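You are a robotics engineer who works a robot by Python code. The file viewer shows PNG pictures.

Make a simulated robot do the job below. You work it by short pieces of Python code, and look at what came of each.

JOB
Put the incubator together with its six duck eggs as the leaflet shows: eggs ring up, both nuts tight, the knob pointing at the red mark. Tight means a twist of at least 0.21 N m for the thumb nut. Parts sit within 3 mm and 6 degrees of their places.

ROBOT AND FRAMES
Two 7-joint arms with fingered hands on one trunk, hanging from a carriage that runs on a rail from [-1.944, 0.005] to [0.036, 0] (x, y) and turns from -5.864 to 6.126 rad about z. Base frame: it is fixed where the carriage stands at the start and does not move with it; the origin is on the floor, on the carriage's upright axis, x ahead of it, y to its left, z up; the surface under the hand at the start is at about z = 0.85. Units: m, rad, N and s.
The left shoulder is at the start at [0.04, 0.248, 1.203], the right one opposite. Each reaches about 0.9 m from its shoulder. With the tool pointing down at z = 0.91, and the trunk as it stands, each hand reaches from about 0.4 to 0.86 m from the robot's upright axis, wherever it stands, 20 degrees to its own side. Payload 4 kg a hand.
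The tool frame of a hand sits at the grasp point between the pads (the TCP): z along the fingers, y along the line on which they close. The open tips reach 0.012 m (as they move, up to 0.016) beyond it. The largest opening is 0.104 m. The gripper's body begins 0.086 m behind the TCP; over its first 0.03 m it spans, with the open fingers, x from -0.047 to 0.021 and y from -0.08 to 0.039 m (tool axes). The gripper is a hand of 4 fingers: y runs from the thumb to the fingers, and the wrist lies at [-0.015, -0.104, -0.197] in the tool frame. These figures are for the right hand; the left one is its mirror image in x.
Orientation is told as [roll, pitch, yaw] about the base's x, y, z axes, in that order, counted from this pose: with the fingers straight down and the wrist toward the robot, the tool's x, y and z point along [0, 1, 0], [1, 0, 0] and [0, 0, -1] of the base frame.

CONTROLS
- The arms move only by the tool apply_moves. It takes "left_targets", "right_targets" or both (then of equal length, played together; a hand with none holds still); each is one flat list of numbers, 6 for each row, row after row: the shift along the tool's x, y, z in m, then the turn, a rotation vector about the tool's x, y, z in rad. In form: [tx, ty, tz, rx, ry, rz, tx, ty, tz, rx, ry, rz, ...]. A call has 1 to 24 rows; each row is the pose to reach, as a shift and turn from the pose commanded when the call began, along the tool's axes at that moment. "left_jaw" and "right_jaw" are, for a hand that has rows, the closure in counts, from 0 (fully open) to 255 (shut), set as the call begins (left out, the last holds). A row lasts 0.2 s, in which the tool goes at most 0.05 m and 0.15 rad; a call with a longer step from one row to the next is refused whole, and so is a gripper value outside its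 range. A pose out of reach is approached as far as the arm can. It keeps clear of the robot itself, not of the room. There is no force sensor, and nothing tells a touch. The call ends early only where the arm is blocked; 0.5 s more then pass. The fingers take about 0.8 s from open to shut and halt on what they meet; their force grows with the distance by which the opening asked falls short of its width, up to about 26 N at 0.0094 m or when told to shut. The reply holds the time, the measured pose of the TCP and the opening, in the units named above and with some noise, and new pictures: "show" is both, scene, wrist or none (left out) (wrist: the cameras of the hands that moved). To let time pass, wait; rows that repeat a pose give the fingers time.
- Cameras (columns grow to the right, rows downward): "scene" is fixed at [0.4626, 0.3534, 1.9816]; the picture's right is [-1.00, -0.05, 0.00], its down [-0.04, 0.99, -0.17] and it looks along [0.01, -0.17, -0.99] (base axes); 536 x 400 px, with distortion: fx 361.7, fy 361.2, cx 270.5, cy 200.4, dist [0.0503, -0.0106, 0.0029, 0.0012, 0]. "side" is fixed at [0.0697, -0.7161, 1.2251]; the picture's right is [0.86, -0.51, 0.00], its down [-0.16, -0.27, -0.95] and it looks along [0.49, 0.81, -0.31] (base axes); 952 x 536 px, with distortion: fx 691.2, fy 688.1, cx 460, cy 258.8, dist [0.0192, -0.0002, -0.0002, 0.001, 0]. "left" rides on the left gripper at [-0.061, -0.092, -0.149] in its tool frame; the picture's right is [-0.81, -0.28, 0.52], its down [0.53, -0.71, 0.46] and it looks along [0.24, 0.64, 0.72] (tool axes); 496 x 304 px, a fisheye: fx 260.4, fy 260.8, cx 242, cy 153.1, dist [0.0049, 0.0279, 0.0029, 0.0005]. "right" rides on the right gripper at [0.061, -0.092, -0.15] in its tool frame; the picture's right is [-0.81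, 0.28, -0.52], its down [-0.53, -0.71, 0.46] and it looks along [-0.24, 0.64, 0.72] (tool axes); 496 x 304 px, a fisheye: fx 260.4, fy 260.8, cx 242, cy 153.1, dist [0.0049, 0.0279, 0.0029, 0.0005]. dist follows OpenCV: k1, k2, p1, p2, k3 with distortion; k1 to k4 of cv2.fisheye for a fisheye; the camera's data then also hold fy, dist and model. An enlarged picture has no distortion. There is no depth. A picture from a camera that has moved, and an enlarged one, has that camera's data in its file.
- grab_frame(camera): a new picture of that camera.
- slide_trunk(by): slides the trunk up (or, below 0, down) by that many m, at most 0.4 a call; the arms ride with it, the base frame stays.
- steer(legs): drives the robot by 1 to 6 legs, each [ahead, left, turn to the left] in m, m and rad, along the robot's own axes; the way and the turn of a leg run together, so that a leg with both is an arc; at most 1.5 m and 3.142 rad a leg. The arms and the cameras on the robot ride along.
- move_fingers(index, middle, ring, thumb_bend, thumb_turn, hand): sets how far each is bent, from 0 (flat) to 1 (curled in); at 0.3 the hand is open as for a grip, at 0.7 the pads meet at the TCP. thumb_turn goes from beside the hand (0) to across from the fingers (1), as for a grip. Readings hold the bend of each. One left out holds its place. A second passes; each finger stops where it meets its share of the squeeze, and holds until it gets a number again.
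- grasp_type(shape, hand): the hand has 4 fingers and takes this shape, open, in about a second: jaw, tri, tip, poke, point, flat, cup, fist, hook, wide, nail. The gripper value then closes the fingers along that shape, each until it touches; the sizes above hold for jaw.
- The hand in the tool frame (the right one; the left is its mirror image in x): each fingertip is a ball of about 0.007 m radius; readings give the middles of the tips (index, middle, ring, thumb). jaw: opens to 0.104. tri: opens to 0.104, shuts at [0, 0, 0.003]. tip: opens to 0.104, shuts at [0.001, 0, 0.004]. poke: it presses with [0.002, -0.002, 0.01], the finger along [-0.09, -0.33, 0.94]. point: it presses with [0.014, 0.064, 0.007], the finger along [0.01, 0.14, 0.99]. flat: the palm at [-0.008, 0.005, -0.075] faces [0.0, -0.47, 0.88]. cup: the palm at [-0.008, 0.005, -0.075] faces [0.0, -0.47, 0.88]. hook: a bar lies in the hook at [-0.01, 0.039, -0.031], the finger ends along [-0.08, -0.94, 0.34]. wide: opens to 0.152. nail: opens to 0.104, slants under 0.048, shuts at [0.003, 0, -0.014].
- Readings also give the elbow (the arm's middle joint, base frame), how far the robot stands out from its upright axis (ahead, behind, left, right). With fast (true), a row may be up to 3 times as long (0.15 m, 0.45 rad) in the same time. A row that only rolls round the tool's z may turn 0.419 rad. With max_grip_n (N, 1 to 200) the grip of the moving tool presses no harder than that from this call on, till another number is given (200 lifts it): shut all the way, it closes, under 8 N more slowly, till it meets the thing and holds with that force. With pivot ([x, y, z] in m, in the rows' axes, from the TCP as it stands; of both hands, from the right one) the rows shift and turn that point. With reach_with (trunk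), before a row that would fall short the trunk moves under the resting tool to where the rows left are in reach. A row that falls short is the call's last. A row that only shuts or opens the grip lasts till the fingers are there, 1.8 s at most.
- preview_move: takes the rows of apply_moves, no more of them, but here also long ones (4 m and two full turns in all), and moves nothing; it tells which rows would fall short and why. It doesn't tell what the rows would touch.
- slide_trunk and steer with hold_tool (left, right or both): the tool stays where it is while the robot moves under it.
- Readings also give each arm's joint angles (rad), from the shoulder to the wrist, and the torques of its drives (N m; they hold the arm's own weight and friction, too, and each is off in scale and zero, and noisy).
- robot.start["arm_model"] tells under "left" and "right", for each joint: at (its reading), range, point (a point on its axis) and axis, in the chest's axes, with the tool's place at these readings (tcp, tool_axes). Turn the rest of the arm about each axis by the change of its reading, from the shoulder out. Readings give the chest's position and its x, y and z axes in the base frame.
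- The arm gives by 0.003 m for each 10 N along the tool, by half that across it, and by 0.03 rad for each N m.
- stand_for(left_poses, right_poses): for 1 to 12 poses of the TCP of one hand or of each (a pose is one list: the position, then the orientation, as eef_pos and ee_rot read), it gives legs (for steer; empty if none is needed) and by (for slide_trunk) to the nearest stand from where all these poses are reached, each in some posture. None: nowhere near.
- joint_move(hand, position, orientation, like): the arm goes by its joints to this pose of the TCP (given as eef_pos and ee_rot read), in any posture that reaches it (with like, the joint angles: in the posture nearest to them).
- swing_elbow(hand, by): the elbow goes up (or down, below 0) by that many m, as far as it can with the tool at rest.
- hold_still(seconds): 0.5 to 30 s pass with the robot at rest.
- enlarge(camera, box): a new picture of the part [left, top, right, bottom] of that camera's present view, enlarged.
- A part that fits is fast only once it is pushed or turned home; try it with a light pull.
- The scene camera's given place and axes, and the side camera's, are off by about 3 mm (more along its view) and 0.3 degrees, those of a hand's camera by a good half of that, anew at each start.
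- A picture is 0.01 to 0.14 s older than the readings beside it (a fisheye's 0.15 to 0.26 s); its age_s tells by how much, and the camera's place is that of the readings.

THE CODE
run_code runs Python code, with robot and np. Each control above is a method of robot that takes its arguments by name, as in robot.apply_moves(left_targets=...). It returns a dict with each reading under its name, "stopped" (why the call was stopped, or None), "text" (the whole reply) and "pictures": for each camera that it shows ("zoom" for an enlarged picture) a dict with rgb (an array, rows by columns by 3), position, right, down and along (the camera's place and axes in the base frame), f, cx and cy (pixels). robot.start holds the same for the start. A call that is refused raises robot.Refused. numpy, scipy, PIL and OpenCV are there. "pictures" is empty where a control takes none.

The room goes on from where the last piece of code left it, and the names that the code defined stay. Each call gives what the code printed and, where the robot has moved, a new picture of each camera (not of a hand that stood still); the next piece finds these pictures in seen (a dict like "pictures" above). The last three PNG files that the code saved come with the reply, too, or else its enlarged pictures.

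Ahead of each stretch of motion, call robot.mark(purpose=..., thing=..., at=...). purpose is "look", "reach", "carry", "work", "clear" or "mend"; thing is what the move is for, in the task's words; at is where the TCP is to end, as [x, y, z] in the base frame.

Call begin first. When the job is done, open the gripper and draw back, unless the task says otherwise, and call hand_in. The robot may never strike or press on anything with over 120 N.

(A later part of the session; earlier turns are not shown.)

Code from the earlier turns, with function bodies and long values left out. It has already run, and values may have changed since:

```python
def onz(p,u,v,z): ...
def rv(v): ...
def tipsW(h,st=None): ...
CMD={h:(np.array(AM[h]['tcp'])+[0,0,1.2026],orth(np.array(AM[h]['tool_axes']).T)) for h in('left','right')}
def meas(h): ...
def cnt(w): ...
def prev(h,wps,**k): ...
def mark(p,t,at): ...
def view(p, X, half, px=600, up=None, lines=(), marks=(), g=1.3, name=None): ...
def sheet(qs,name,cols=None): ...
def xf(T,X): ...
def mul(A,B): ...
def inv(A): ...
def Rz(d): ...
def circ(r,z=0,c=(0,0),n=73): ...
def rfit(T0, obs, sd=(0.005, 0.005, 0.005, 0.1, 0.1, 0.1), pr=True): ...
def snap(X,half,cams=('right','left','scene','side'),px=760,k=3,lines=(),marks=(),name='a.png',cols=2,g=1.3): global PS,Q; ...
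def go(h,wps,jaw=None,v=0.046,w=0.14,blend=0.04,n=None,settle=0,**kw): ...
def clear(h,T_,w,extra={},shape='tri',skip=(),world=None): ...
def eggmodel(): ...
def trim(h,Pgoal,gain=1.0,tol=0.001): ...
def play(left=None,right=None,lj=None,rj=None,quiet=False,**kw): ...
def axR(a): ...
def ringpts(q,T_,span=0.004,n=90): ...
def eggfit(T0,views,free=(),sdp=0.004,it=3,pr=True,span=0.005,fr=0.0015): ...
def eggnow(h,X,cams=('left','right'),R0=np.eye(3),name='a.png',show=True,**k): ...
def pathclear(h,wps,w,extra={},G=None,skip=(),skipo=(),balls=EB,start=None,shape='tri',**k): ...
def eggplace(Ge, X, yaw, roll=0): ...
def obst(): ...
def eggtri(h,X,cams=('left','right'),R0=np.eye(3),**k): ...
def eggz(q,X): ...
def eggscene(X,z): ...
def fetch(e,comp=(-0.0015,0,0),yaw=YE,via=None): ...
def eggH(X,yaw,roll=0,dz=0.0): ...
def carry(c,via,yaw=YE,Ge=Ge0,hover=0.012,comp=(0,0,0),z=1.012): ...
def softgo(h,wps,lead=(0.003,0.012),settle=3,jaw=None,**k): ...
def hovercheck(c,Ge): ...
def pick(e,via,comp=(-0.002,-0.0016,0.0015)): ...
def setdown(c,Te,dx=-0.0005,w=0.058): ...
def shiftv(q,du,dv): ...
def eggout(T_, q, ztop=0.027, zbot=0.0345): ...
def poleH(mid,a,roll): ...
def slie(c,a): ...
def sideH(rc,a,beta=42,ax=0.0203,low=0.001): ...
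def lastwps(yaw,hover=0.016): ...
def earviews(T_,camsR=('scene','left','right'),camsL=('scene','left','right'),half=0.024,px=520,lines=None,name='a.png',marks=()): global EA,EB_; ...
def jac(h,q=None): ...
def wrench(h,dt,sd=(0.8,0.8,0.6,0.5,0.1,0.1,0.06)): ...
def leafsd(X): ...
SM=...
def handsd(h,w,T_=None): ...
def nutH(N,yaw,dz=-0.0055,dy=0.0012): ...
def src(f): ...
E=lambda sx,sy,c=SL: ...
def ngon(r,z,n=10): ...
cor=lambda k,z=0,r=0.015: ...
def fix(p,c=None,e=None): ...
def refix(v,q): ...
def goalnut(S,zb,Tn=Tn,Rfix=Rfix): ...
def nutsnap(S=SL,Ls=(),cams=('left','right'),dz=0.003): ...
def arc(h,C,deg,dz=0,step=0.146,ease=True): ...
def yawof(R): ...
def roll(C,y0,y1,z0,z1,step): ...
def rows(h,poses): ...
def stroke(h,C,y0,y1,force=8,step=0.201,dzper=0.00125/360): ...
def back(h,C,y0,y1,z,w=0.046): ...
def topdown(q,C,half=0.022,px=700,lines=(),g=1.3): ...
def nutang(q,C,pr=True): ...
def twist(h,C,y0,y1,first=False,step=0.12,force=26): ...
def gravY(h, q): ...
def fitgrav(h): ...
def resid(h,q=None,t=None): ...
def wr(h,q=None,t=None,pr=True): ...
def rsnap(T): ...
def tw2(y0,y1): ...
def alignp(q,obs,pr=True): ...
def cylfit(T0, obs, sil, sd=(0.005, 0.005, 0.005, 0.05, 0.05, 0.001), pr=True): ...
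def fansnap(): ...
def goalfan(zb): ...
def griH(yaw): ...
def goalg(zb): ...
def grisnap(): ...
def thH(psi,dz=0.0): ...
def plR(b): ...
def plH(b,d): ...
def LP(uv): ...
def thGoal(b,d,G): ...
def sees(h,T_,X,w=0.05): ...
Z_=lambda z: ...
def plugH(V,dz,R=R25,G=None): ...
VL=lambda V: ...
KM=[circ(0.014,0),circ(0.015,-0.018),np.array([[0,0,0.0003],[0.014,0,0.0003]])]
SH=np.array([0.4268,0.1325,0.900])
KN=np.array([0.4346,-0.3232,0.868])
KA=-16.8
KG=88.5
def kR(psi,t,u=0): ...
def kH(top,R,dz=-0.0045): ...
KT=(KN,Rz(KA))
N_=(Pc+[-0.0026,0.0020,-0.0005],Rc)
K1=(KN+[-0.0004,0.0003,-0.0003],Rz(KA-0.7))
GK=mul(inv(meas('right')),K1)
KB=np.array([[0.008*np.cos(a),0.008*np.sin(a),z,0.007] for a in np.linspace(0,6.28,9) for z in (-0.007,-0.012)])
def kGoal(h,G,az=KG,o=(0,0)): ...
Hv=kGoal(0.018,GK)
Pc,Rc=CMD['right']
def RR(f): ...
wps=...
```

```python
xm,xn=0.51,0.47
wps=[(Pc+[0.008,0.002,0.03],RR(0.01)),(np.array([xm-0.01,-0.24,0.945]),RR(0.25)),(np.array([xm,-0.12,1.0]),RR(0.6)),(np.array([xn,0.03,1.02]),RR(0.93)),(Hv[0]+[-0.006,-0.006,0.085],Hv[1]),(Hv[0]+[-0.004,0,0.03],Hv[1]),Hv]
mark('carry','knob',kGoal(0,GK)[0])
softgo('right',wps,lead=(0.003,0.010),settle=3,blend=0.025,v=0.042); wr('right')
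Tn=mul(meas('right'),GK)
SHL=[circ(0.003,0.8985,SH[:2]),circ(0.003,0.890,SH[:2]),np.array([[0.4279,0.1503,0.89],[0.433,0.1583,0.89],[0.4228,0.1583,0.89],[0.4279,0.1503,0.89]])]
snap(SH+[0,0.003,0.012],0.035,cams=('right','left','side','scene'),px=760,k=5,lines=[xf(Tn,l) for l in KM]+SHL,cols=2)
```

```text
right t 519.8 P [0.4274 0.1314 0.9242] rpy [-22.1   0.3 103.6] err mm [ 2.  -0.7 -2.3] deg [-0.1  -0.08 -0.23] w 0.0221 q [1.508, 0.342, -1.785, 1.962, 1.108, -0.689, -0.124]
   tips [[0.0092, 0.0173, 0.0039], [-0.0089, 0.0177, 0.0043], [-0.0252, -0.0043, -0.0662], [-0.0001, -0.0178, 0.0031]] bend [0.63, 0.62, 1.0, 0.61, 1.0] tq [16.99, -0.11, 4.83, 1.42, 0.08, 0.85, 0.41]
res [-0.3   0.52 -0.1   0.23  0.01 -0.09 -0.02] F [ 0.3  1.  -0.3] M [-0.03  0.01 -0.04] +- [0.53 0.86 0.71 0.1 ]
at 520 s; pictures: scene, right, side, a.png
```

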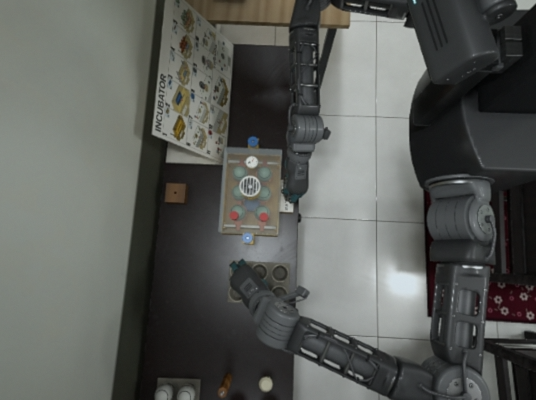

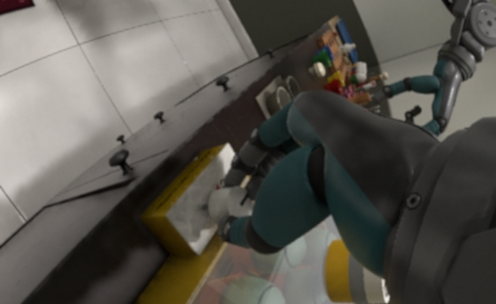

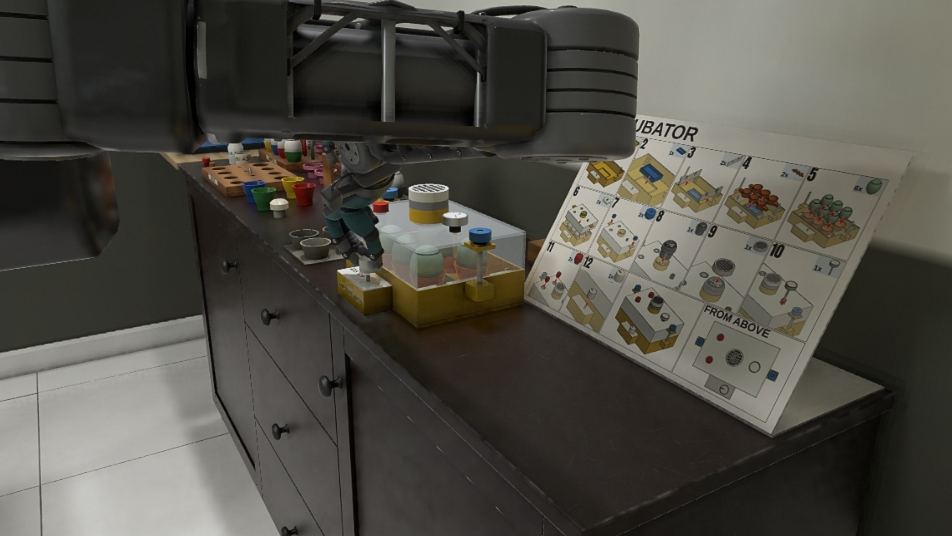

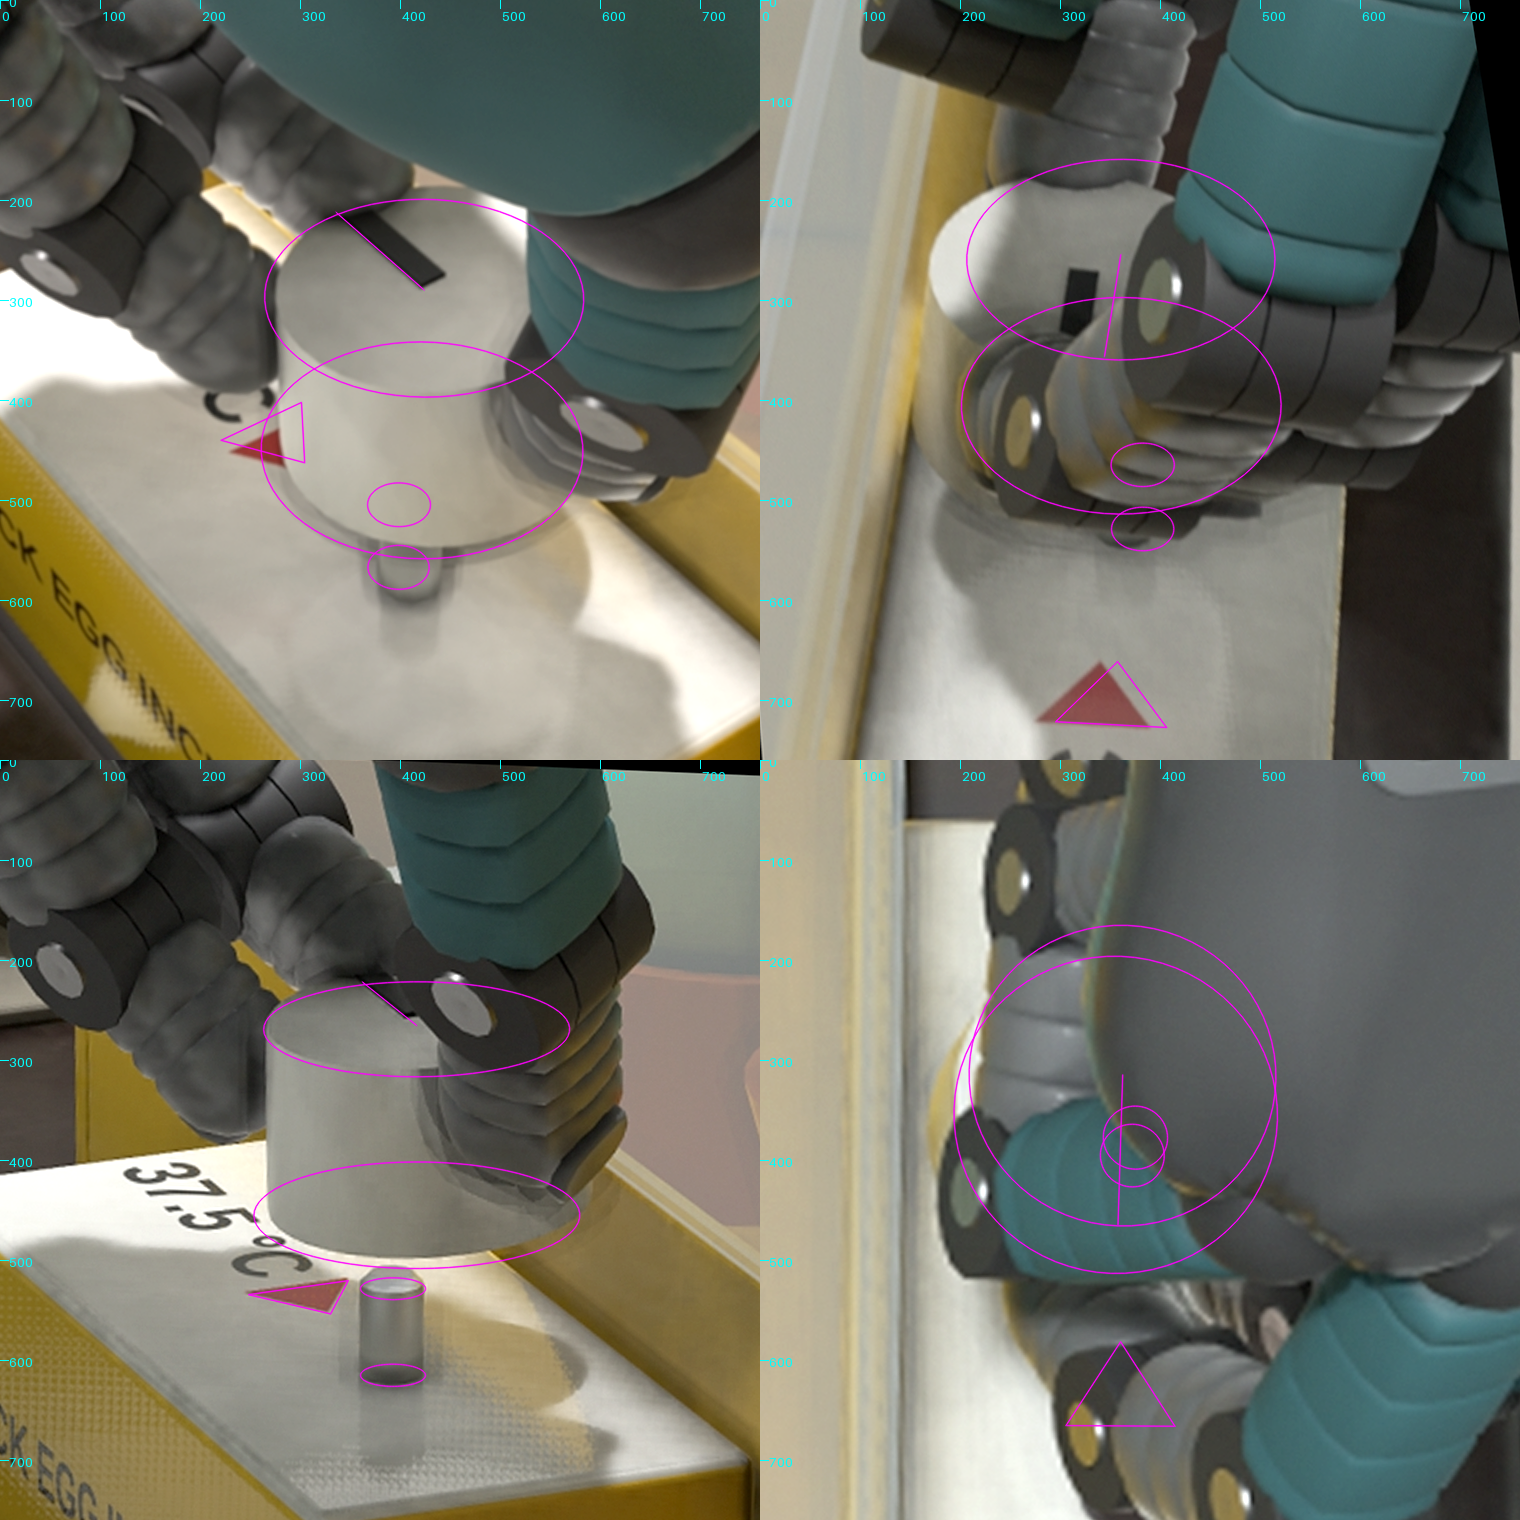

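```python
qR,qL,qS,qC=Q['right'],Q['left'],Q['side'],Q['scene']
aR=alignp(qR,[((229,452),np.array([0.4228,0.1583,0.89])),((410,578),np.array([SH[0],SH[1],0.89]))])
aL=alignp(qL,[((340,661),np.array([0.4279,0.1503,0.89])),((276,721),np.array([0.433,0.1583,0.89])),((390,728),np.array([0.4228,0.1583,0.89]))])
LN=np.array([[0,0,0.0003],[0.016,0,0.0003]])
obs=[(qS,(266,268),KM[0]),(qS,(400,314),KM[0]),(qS,(330,226),KM[0]),(qS,(430,497),KM[1]),(qS,(268,445),KM[1]),(qS,(330,484),KM[1]),(qS,(540,482),KM[1]),
 (aR,(276,290),KM[0]),(aR,(440,186),KM[0]),(aR,(420,385),KM[0]),(aR,(430,547),KM[1]),(aR,(279,432),KM[1]),(aR,(433,281),LN[0]),(aR,(358,216),LN),
 (aL,(169,268),KM[0]),(aL,(215,202),KM[0]),(aL,(324,270),LN[0]),(aL,(316,333),LN),(aL,(153,410),KM[1]),(qC,(170,340),KM[1])]
TK=rfit(Tn,obs,sd=(.005,.005,.005,.08,.08,.1))
print('bottom rel',(xf(TK,np.array([0,0,-0.018]))-SH)*1000,'axis',TK[1][:,2])
sheet([view(a,SH+[0,0.003,0.012],0.028,600,lines=[xf(TK,l) for l in KM]+SHL) for a in (aR,aL,qS)],'a.png')
```

```text
right shift px [10.2 11.8] res [ 1.8 -0.4 -1.8  0.4]
left shift px [-17.5   0.2] res [-0.4  0.3  1.7  0.5 -1.3 -0.8]
fit [0.4305 0.1343 0.9237] rot [-2.8 -0.1 89.2] res mm [ 0.4  0.4 -0.3 -0.2  0.1 -0.6  0.2 -0.1  0.2 -0.3  0.2  0.  -0.1 -0.1  0.1 -0.1 -0.2 -0.1  0.  -0.2  0.1  0.1]
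bottom rel [4.5762 1.781  5.7604] axis [-0.0497 -0.0005  0.9988]
at 520 s; pictures: a.png
```

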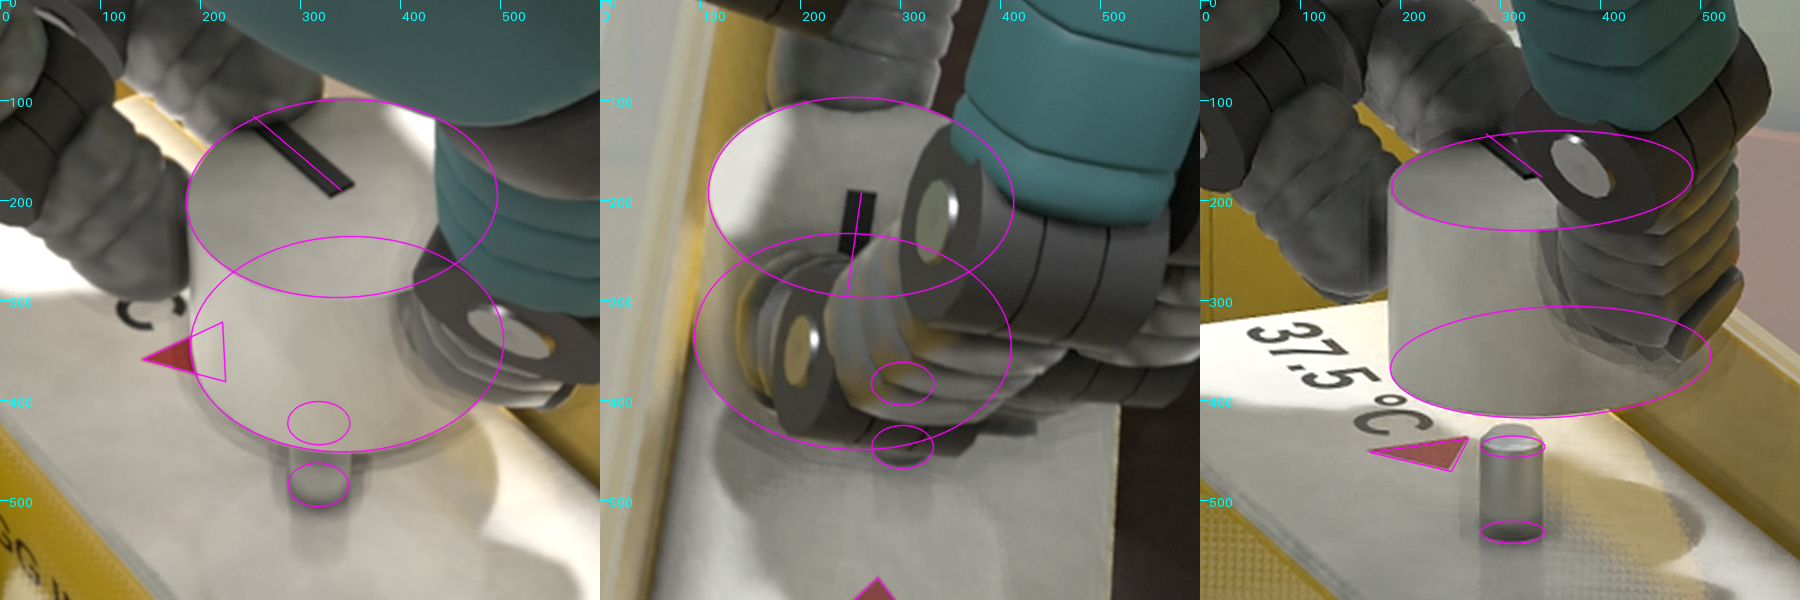

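```python
GK2=mul(inv(CMD['right']),TK)
def kGoal2(h,o=(0,0)): return mul((np.array([SH[0]+o[0],SH[1]+o[1],0.908+h]),rv([0,np.radians(-0.5),0])@Rz(KG)),inv(GK2))
print([clear('right',kGoal2(h),0.022,skip=('ctl','shaft')) for h in (0.012,0)],clear('right',kGoal2(0),0.022,skip=('lid','shaft','base')))
go('right',[kGoal2(0.0125)],v=0.004,w=0.03,settle=2); wr('right')
Tn=mul(CMD['right'],GK2)
snap(SH+[0,0.003,0.007],0.028,cams=('right','left','side'),px=800,k=6,lines=[xf(Tn,l) for l in KM]+SHL,cols=2)
```

```text
[(11.4, 'lid'), (8.7, 'lid')] (6.2, 'ctl')
right t 520.7 P [0.4216 0.1302 0.9226] rpy [-19.8  -0.2 102.8] err mm [-0.2 -0.2 -0.9] deg [-0.19 -0.04 -0.4 ] w 0.0221 q [1.511, 0.344, -1.794, 1.96, 1.15, -0.681, -0.12]
   tips [[0.0092, 0.0173, 0.0039], [-0.0089, 0.0177, 0.0043], [-0.0252, -0.0043, -0.0662], [-0.0001, -0.0178, 0.0031]] bend [0.63, 0.62, 1.0, 0.61, 1.0] tq [16.79, -0.98, 4.68, 1.16, 0.15, 0.91, 0.32]
res [-0.44 -0.37 -0.22 -0.01  0.05 -0.05 -0.1 ] F [ 0.1 -0.2  0.7] M [ 0.02 -0.02 -0.14] +- [0.52 0.86 0.72 0.1 ]
at 521 s; pictures: scene, right, side, a.png
```

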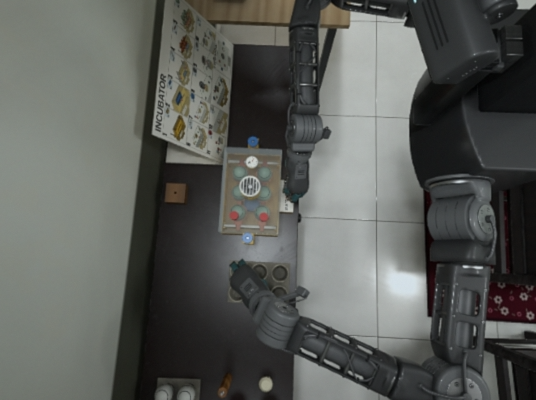

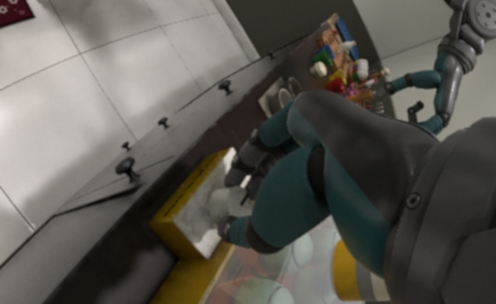

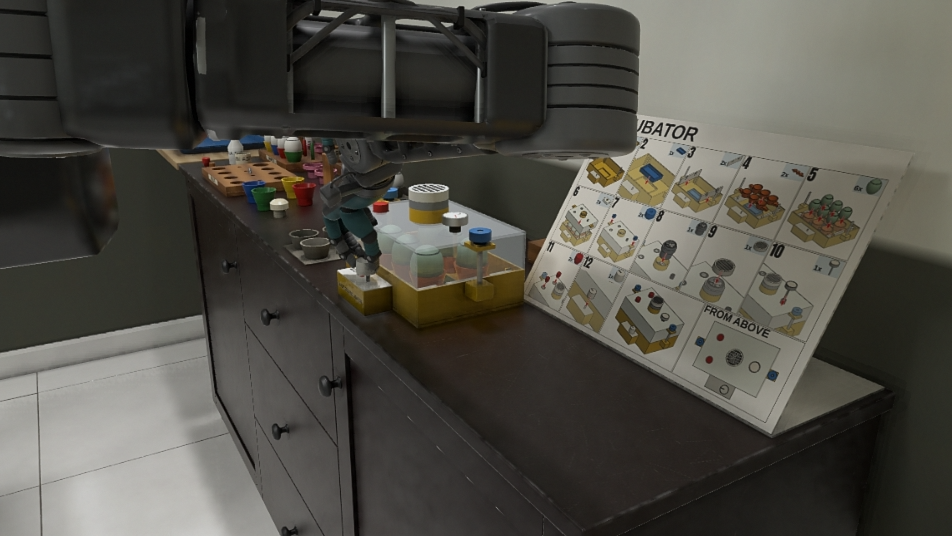

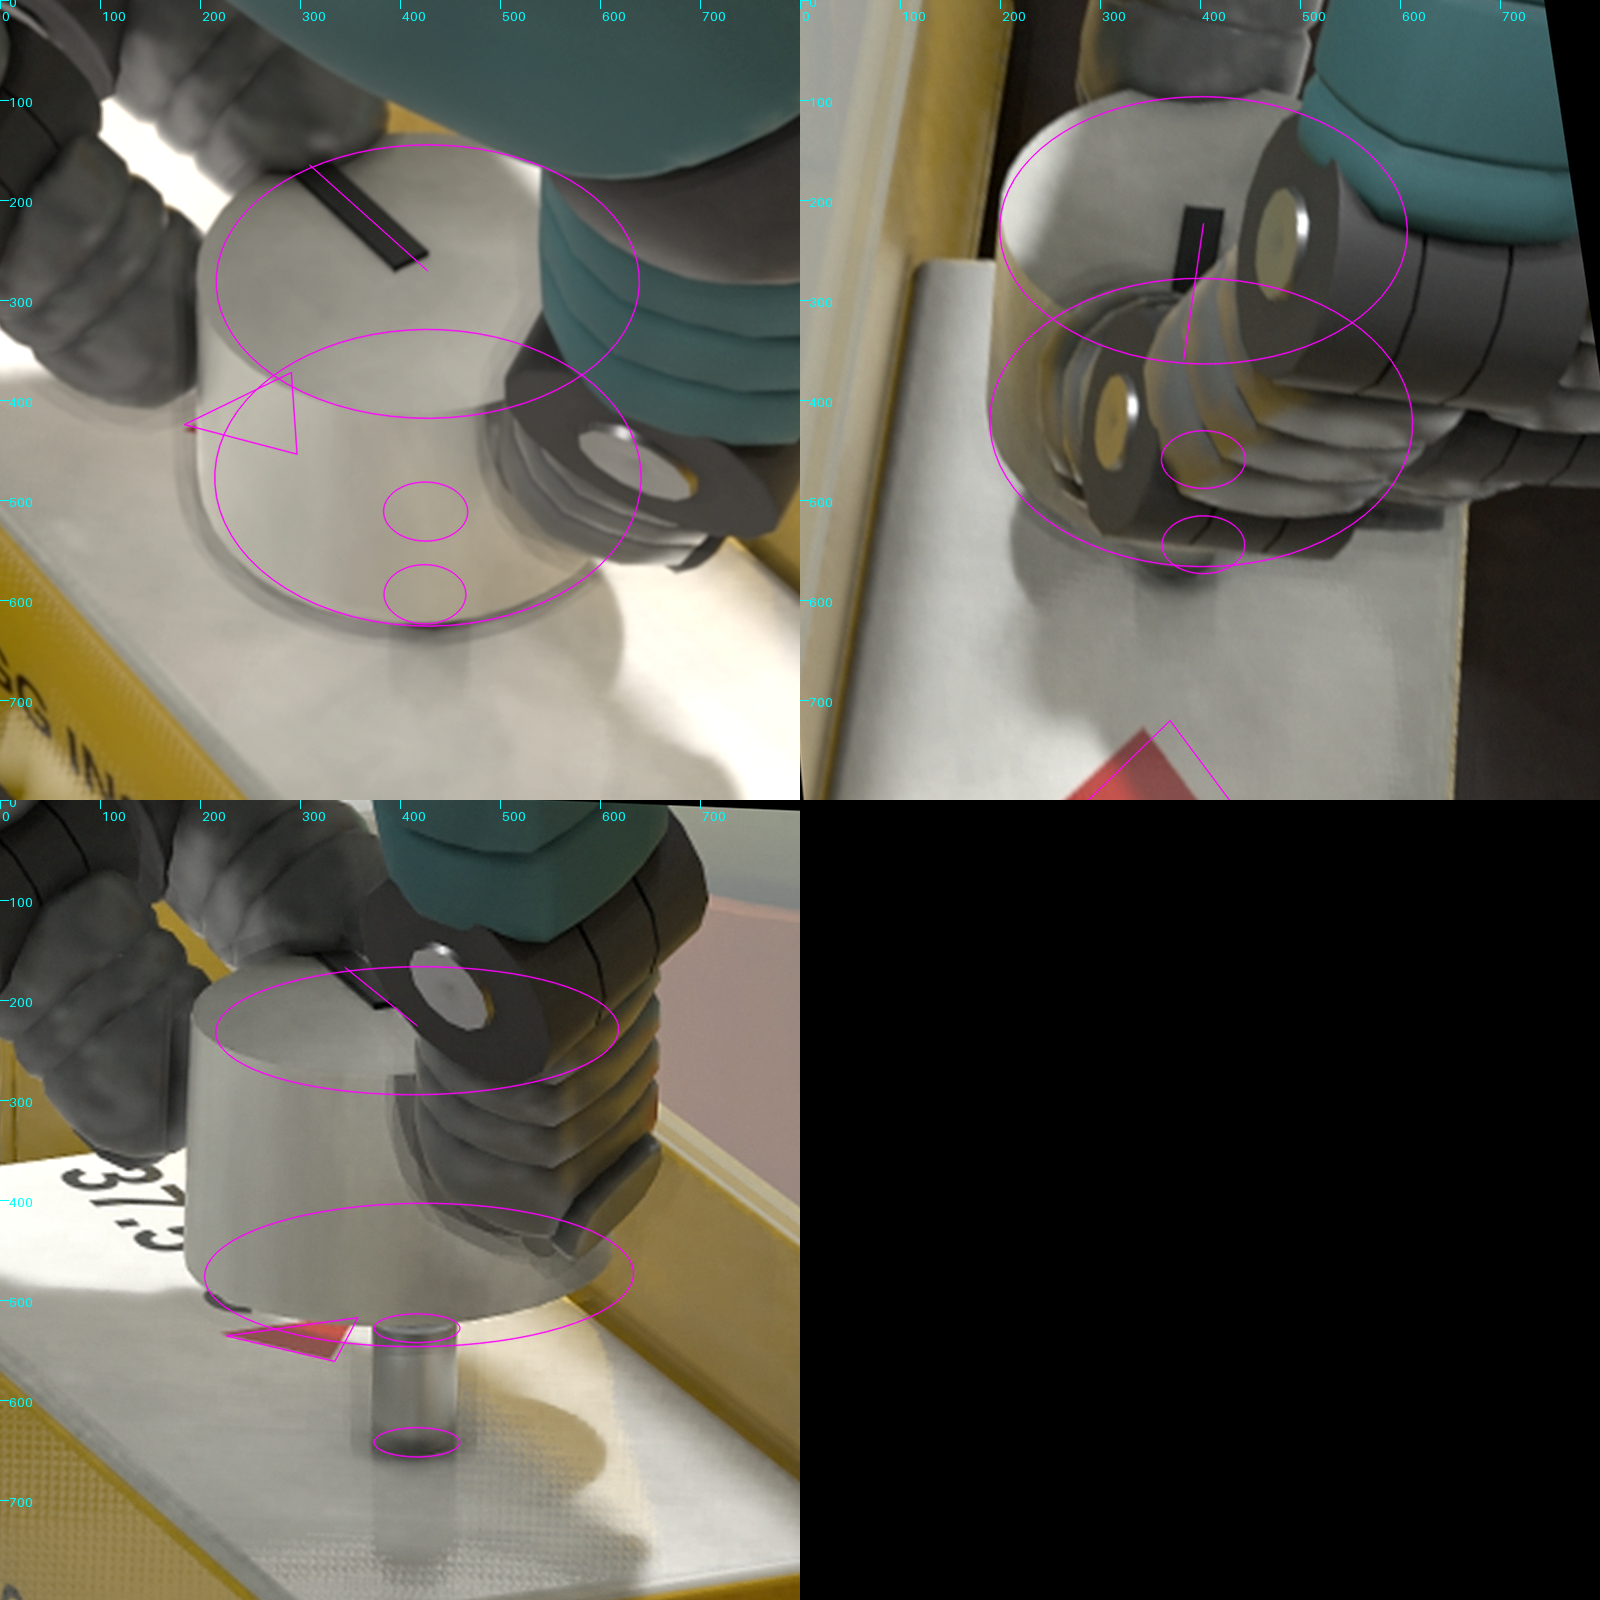

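```python
qR,qL,qS=Q['right'],Q['left'],Q['side']
aR=alignp(qR,[((186,430),np.array([0.4228,0.1583,0.89])),((428,598),np.array([SH[0],SH[1],0.89]))])
aL=alignp(qL,[((343,728),np.array([0.4279,0.1503,0.89])),((375,556),np.array([SH[0],SH[1],0.89]))])
aS=alignp(qS,[((415,641),np.array([SH[0],SH[1],0.89])),((332,559),np.array([0.4279,0.1503,0.89]))])
obs=[(aS,(191,212),KM[0]),(aS,(390,274),KM[0]),(aS,(270,162),KM[0]),(aS,(395,526),KM[1]),(aS,(184,455),KM[1]),(aS,(250,507),KM[1]),(aS,(540,504),KM[1]),
 (aR,(198,268),KM[0]),(aR,(420,132),KM[0]),(aR,(410,411),KM[0]),(aR,(410,622),KM[1]),(aR,(197,470),KM[1]),(aR,(412,261),LN[0]),(aR,(315,172),LN),
 (aL,(199,215),KM[0]),(aL,(280,110),KM[0]),(aL,(404,208),LN[0]),(aL,(393,288),LN),(aL,(188,400),KM[1])]
TK=rfit(Tn,obs,sd=(.005,.005,.005,.03,.03,.05))
print('bottom rel',(xf(TK,np.array([0,0,-0.018]))-SH)*1000,'axis',TK[1][:,2])
```

```text
right shift px [2.8 5.2] res [ 0.7 -0.7 -0.7  0.7]
left shift px [-27.3   9.9] res [-0.6  2.   0.6 -2. ]
side shift px [-1.9 -1.3] res [-0.4 -0.6  0.4  0.6]
fit [0.425  0.1323 0.9224] rot [-0.9 -0.3 88.2] res mm [ 0.   0.2 -0.4  0.2 -0.2  0.1  0.1 -0.   0.3 -0.3 -0.1  0.1 -0.1  0.2  0.2 -0.1 -0.1 -0.2  0.1 -0.2 -0.2]
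bottom rel [-1.4644 -0.1311  4.4492] axis [-0.016  -0.0055  0.9999]
at 521 s; pictures: none, as the robot has not moved
```

```python
Pc,Rc=CMD['right']; o=np.array([0.0008,0.0,0])
play(right=[(Pc+o+[0,0,-z],Rc) for z in (0.002,0.005,0.008,0.0105,0.0105)]); w_=wr('right')
snap(SH+[0,0.003,0.003],0.028,cams=('left','side'),px=800,k=6,lines=SHL,cols=2)
```

```text
right t 521.8 P [0.4235 0.1304 0.9119] rpy [-19.7  -0.1 102.8] err mm [ 0.9  0.  -1.1] deg [-0.32 -0.01 -0.34] w 0.0221 q [1.496, 0.339, -1.803, 1.944, 1.134, -0.672, -0.122]
   tips [[0.0083, 0.0166, 0.0031], [-0.0089, 0.0177, 0.0043], [-0.0252, -0.0043, -0.0662], [-0.0001, -0.0178, 0.0031]] bend [0.63, 0.62, 1.0, 0.61, 1.0] tq [16.94, -0.41, 4.84, 2.32, 0.16, 1.11, 0.45]
res [-0.29  0.31 -0.06  0.97  0.06  0.15  0.03] F [ 1.1  0.6 -0.6] M [-0.07  0.03 -0.02] +- [0.52 0.86 0.73 0.1 ]
at 522 s; pictures: scene, right, side, a.png
```

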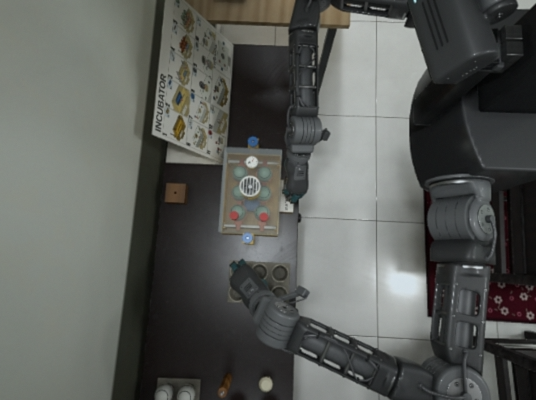

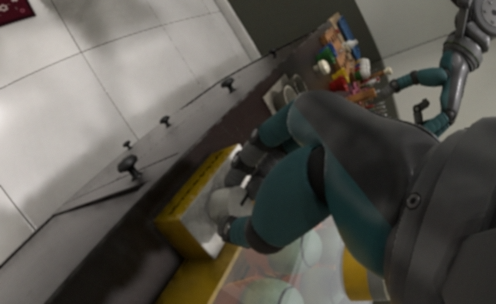

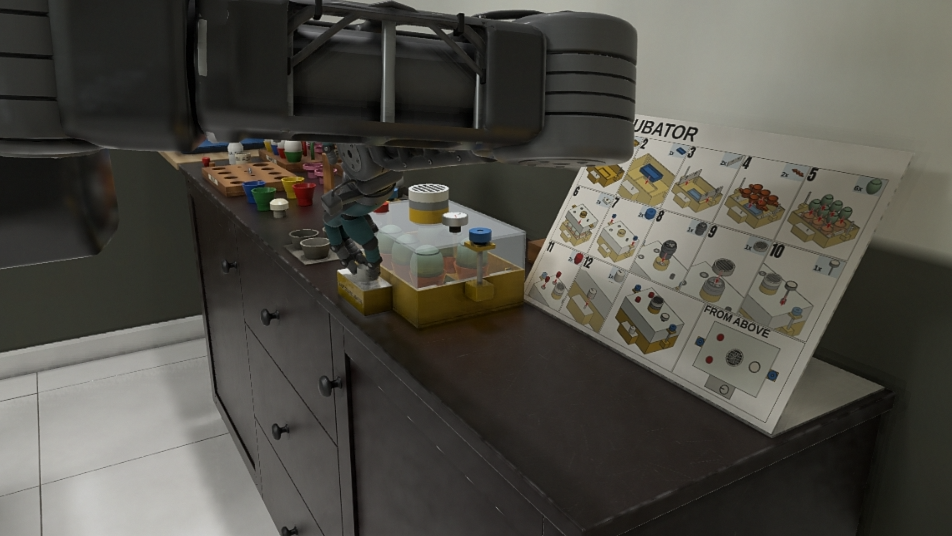

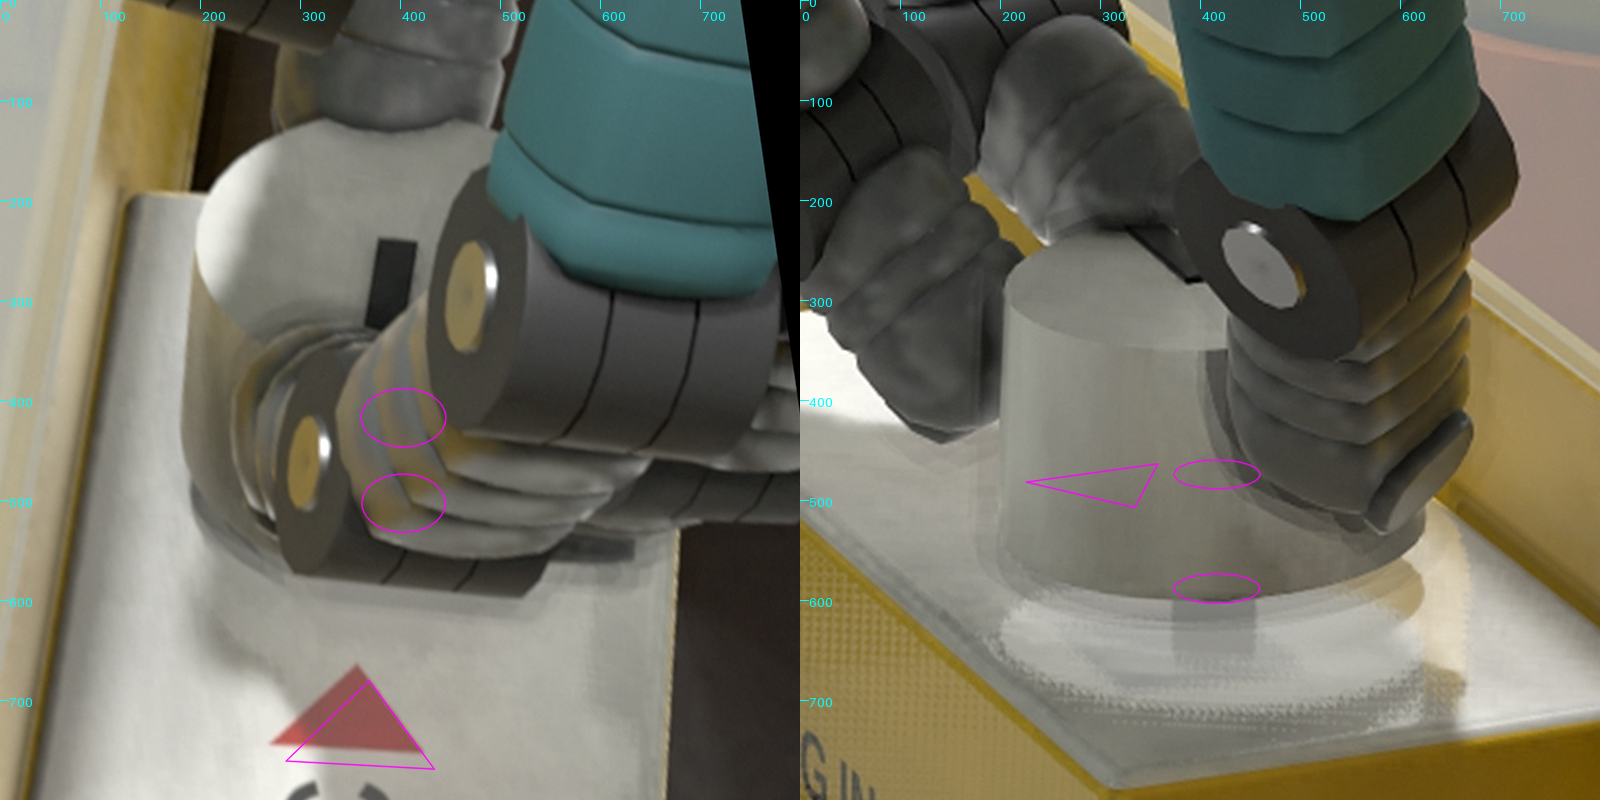

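```python
mark('work','knob',kGoal2(0)[0])
play(right=[(Pc+o+[0,0,-z],Rc) for z in (0.0125,0.0145,0.0145)],rj=cnt(0.004),max_grip_n=20); w_=wr('right')
snap(SH+[0,0.003,0.003],0.028,cams=('left','side','right'),px=800,k=6,lines=SHL,cols=2)
```

```text
right t 522.5 P [0.4232 0.1306 0.9095] rpy [-19.7  -0.1 102.8] err mm [0.6 0.2 0.5] deg [-0.32 -0.01 -0.34] w 0.0206 q [1.489, 0.337, -1.806, 1.944, 1.124, -0.668, -0.119]
   tips [[0.009, 0.0157, 0.0028], [-0.0083, 0.0179, 0.0033], [-0.0252, -0.0043, -0.0662], [-0.0007, -0.0182, 0.0033]] bend [0.63, 0.62, 1.0, 0.62, 1.0] tq [15.76, -0.58, 4.45, 2.22, 0.28, 1.05, 0.39]
res [-1.41  0.19 -0.45  0.76  0.18  0.09 -0.03] F [1.1 0.3 0.8] M [-0.06 -0.01 -0.12] +- [0.52 0.86 0.73 0.1 ]
at 523 s; pictures: scene, right, side, a.png
```

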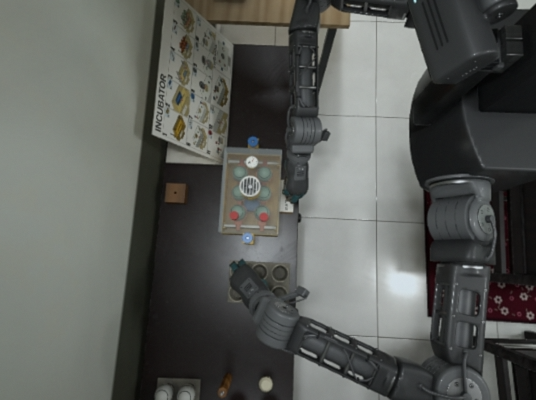

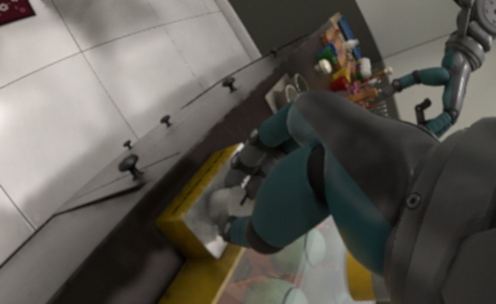

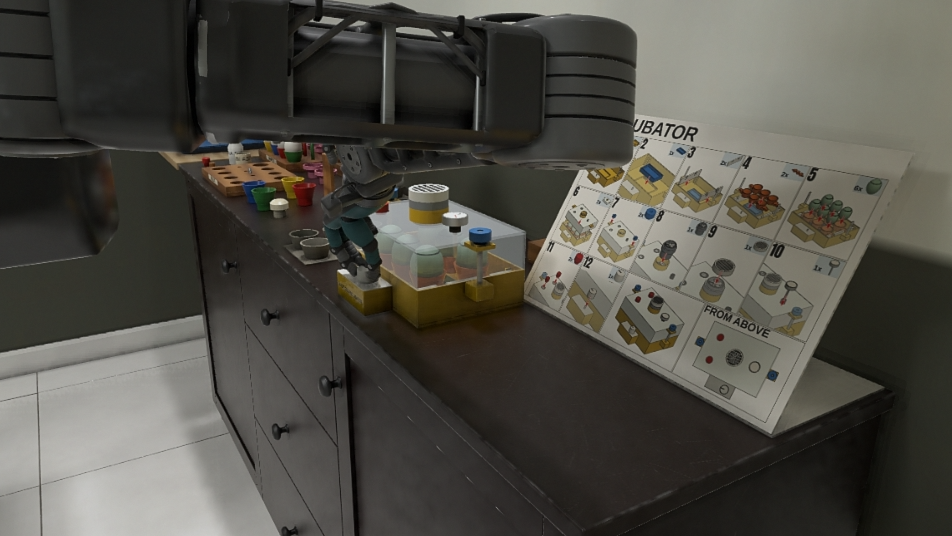

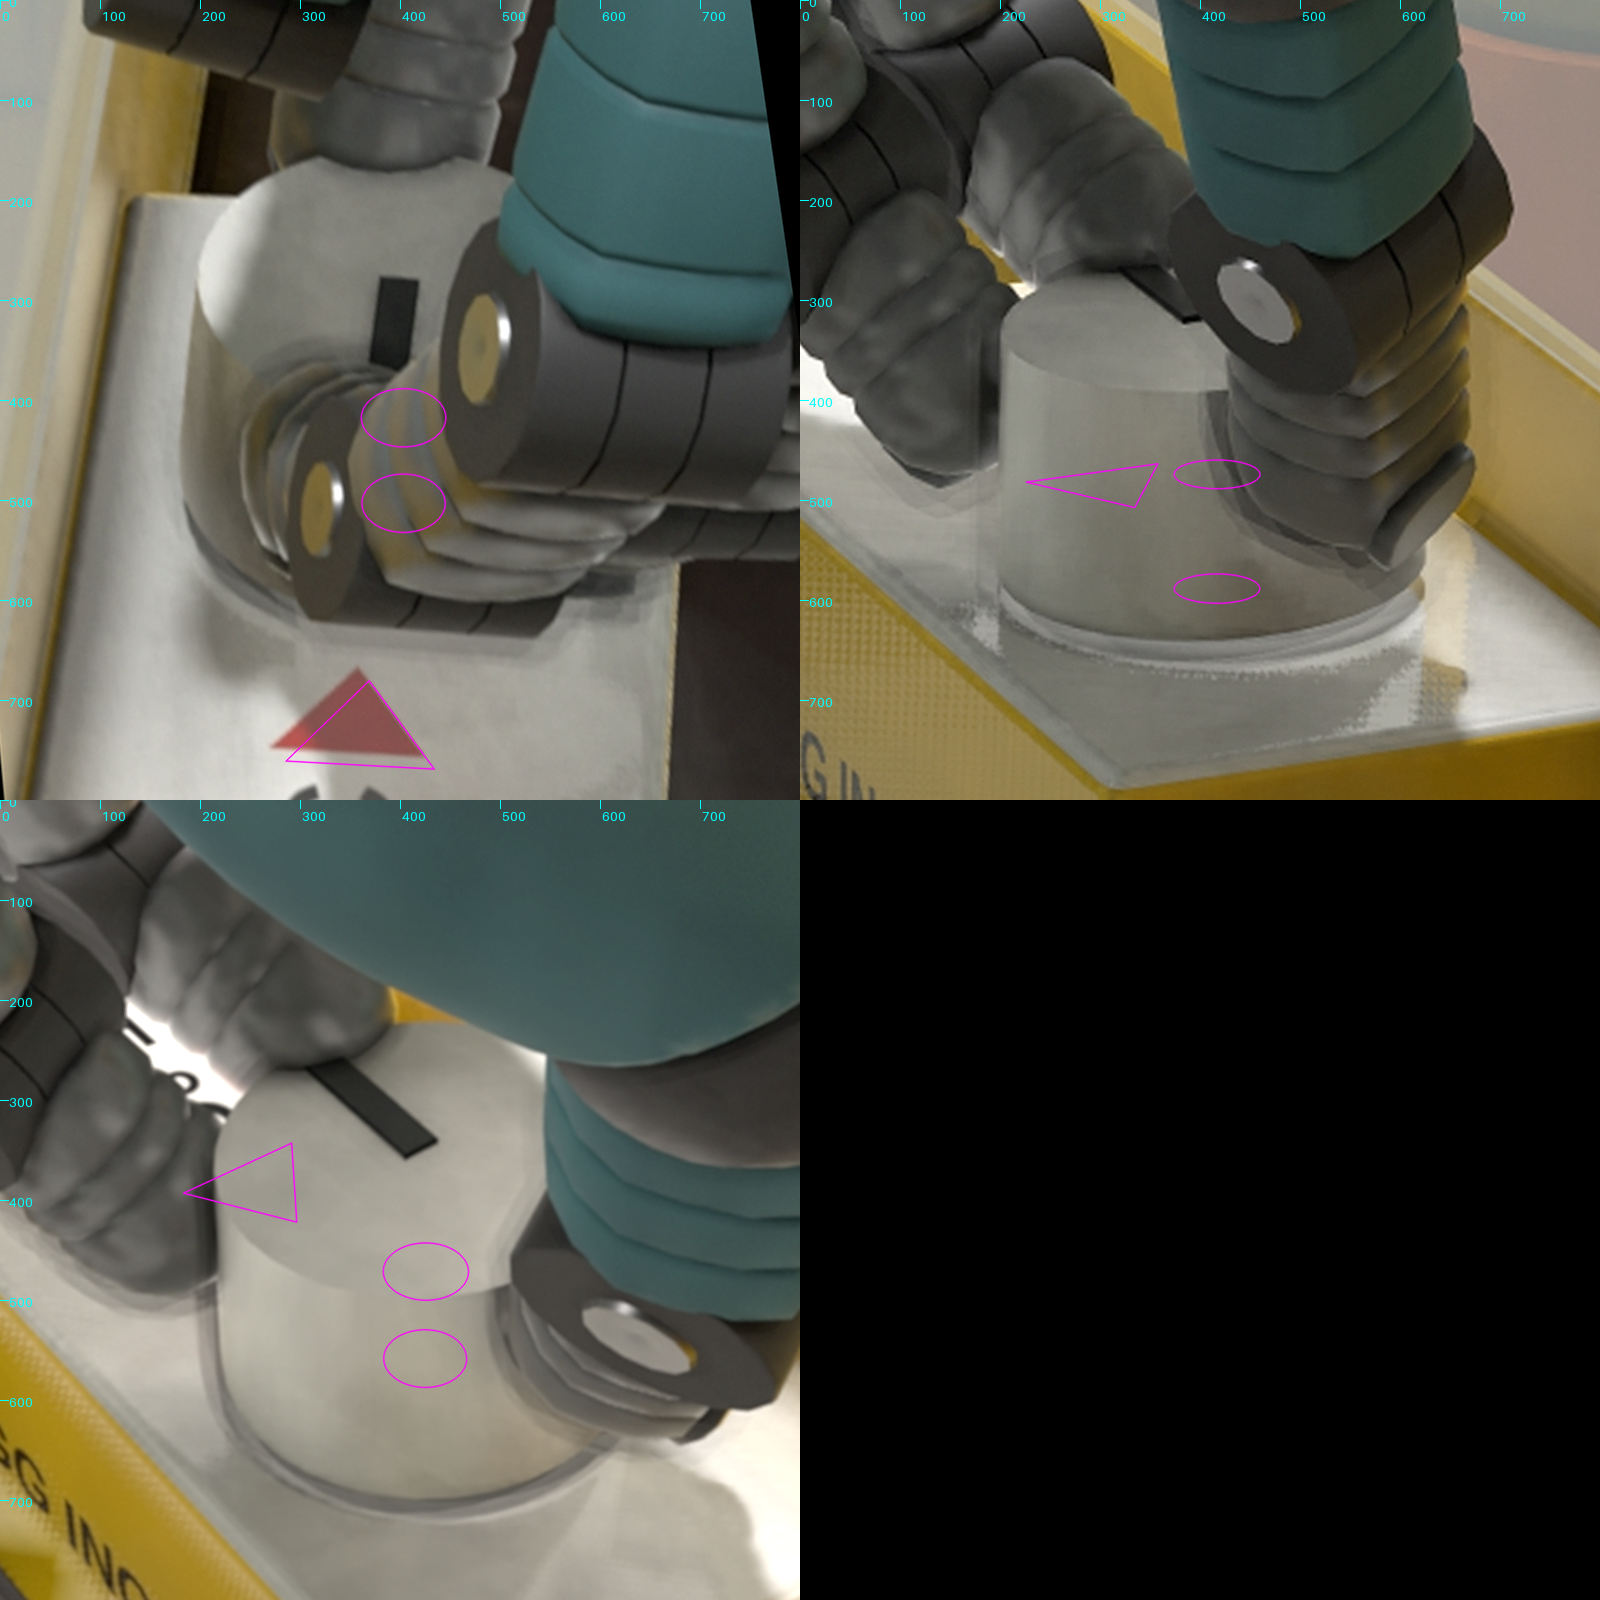

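```python
azs=[]
for q_,a,b_ in ((Q['left'],(400,278),(390,360)),(Q['right'],(422,349),(324,262))):
    d=onz(q_,*b_,0.9098)-onz(q_,*a,0.9098); azs.append(np.degrees(np.arctan2(d[1],d[0])))
print(azs)
if abs(np.mean(azs)-KG)<2.5:
    play(right=[(Pc+o+[0,0,-z],Rc) for z in (0.017,0.021,0.0255,0.0255)]); w_=wr('right')
    snap(SH+[0,0.003,0.003],0.028,cams=('left','side'),px=800,k=6,lines=SHL,cols=2)
```

```text
[np.float64(89.52909234383912), np.float64(88.99291046948714)]
right t 523.5 P [0.4221 0.1309 0.9065] rpy [-20.1  -0.6 103. ] err mm [-0.5  0.5  8.5] deg [ 0.26 -0.22 -0.18] w 0.0211 q [1.478, 0.339, -1.808, 1.941, 1.107, -0.661, -0.117]
   tips [[0.009, 0.0152, 0.0028], [-0.0082, 0.0172, 0.0027], [-0.0252, -0.0043, -0.0662], [-0.0007, -0.0192, 0.0031]] bend [0.64, 0.63, 1.0, 0.62, 1.0] tq [9.36, -1.35, -0.53, -1.86, 0.25, -0.63, 0.34]
res [-7.77 -0.5  -5.43 -3.45  0.15 -1.59 -0.08] F [-3.5 -4.4 16.6] M [ 0.15 -0.07  0.04] +- [0.52 0.87 0.73 0.1 ]
at 524 s; pictures: scene, right, side, a.png
```

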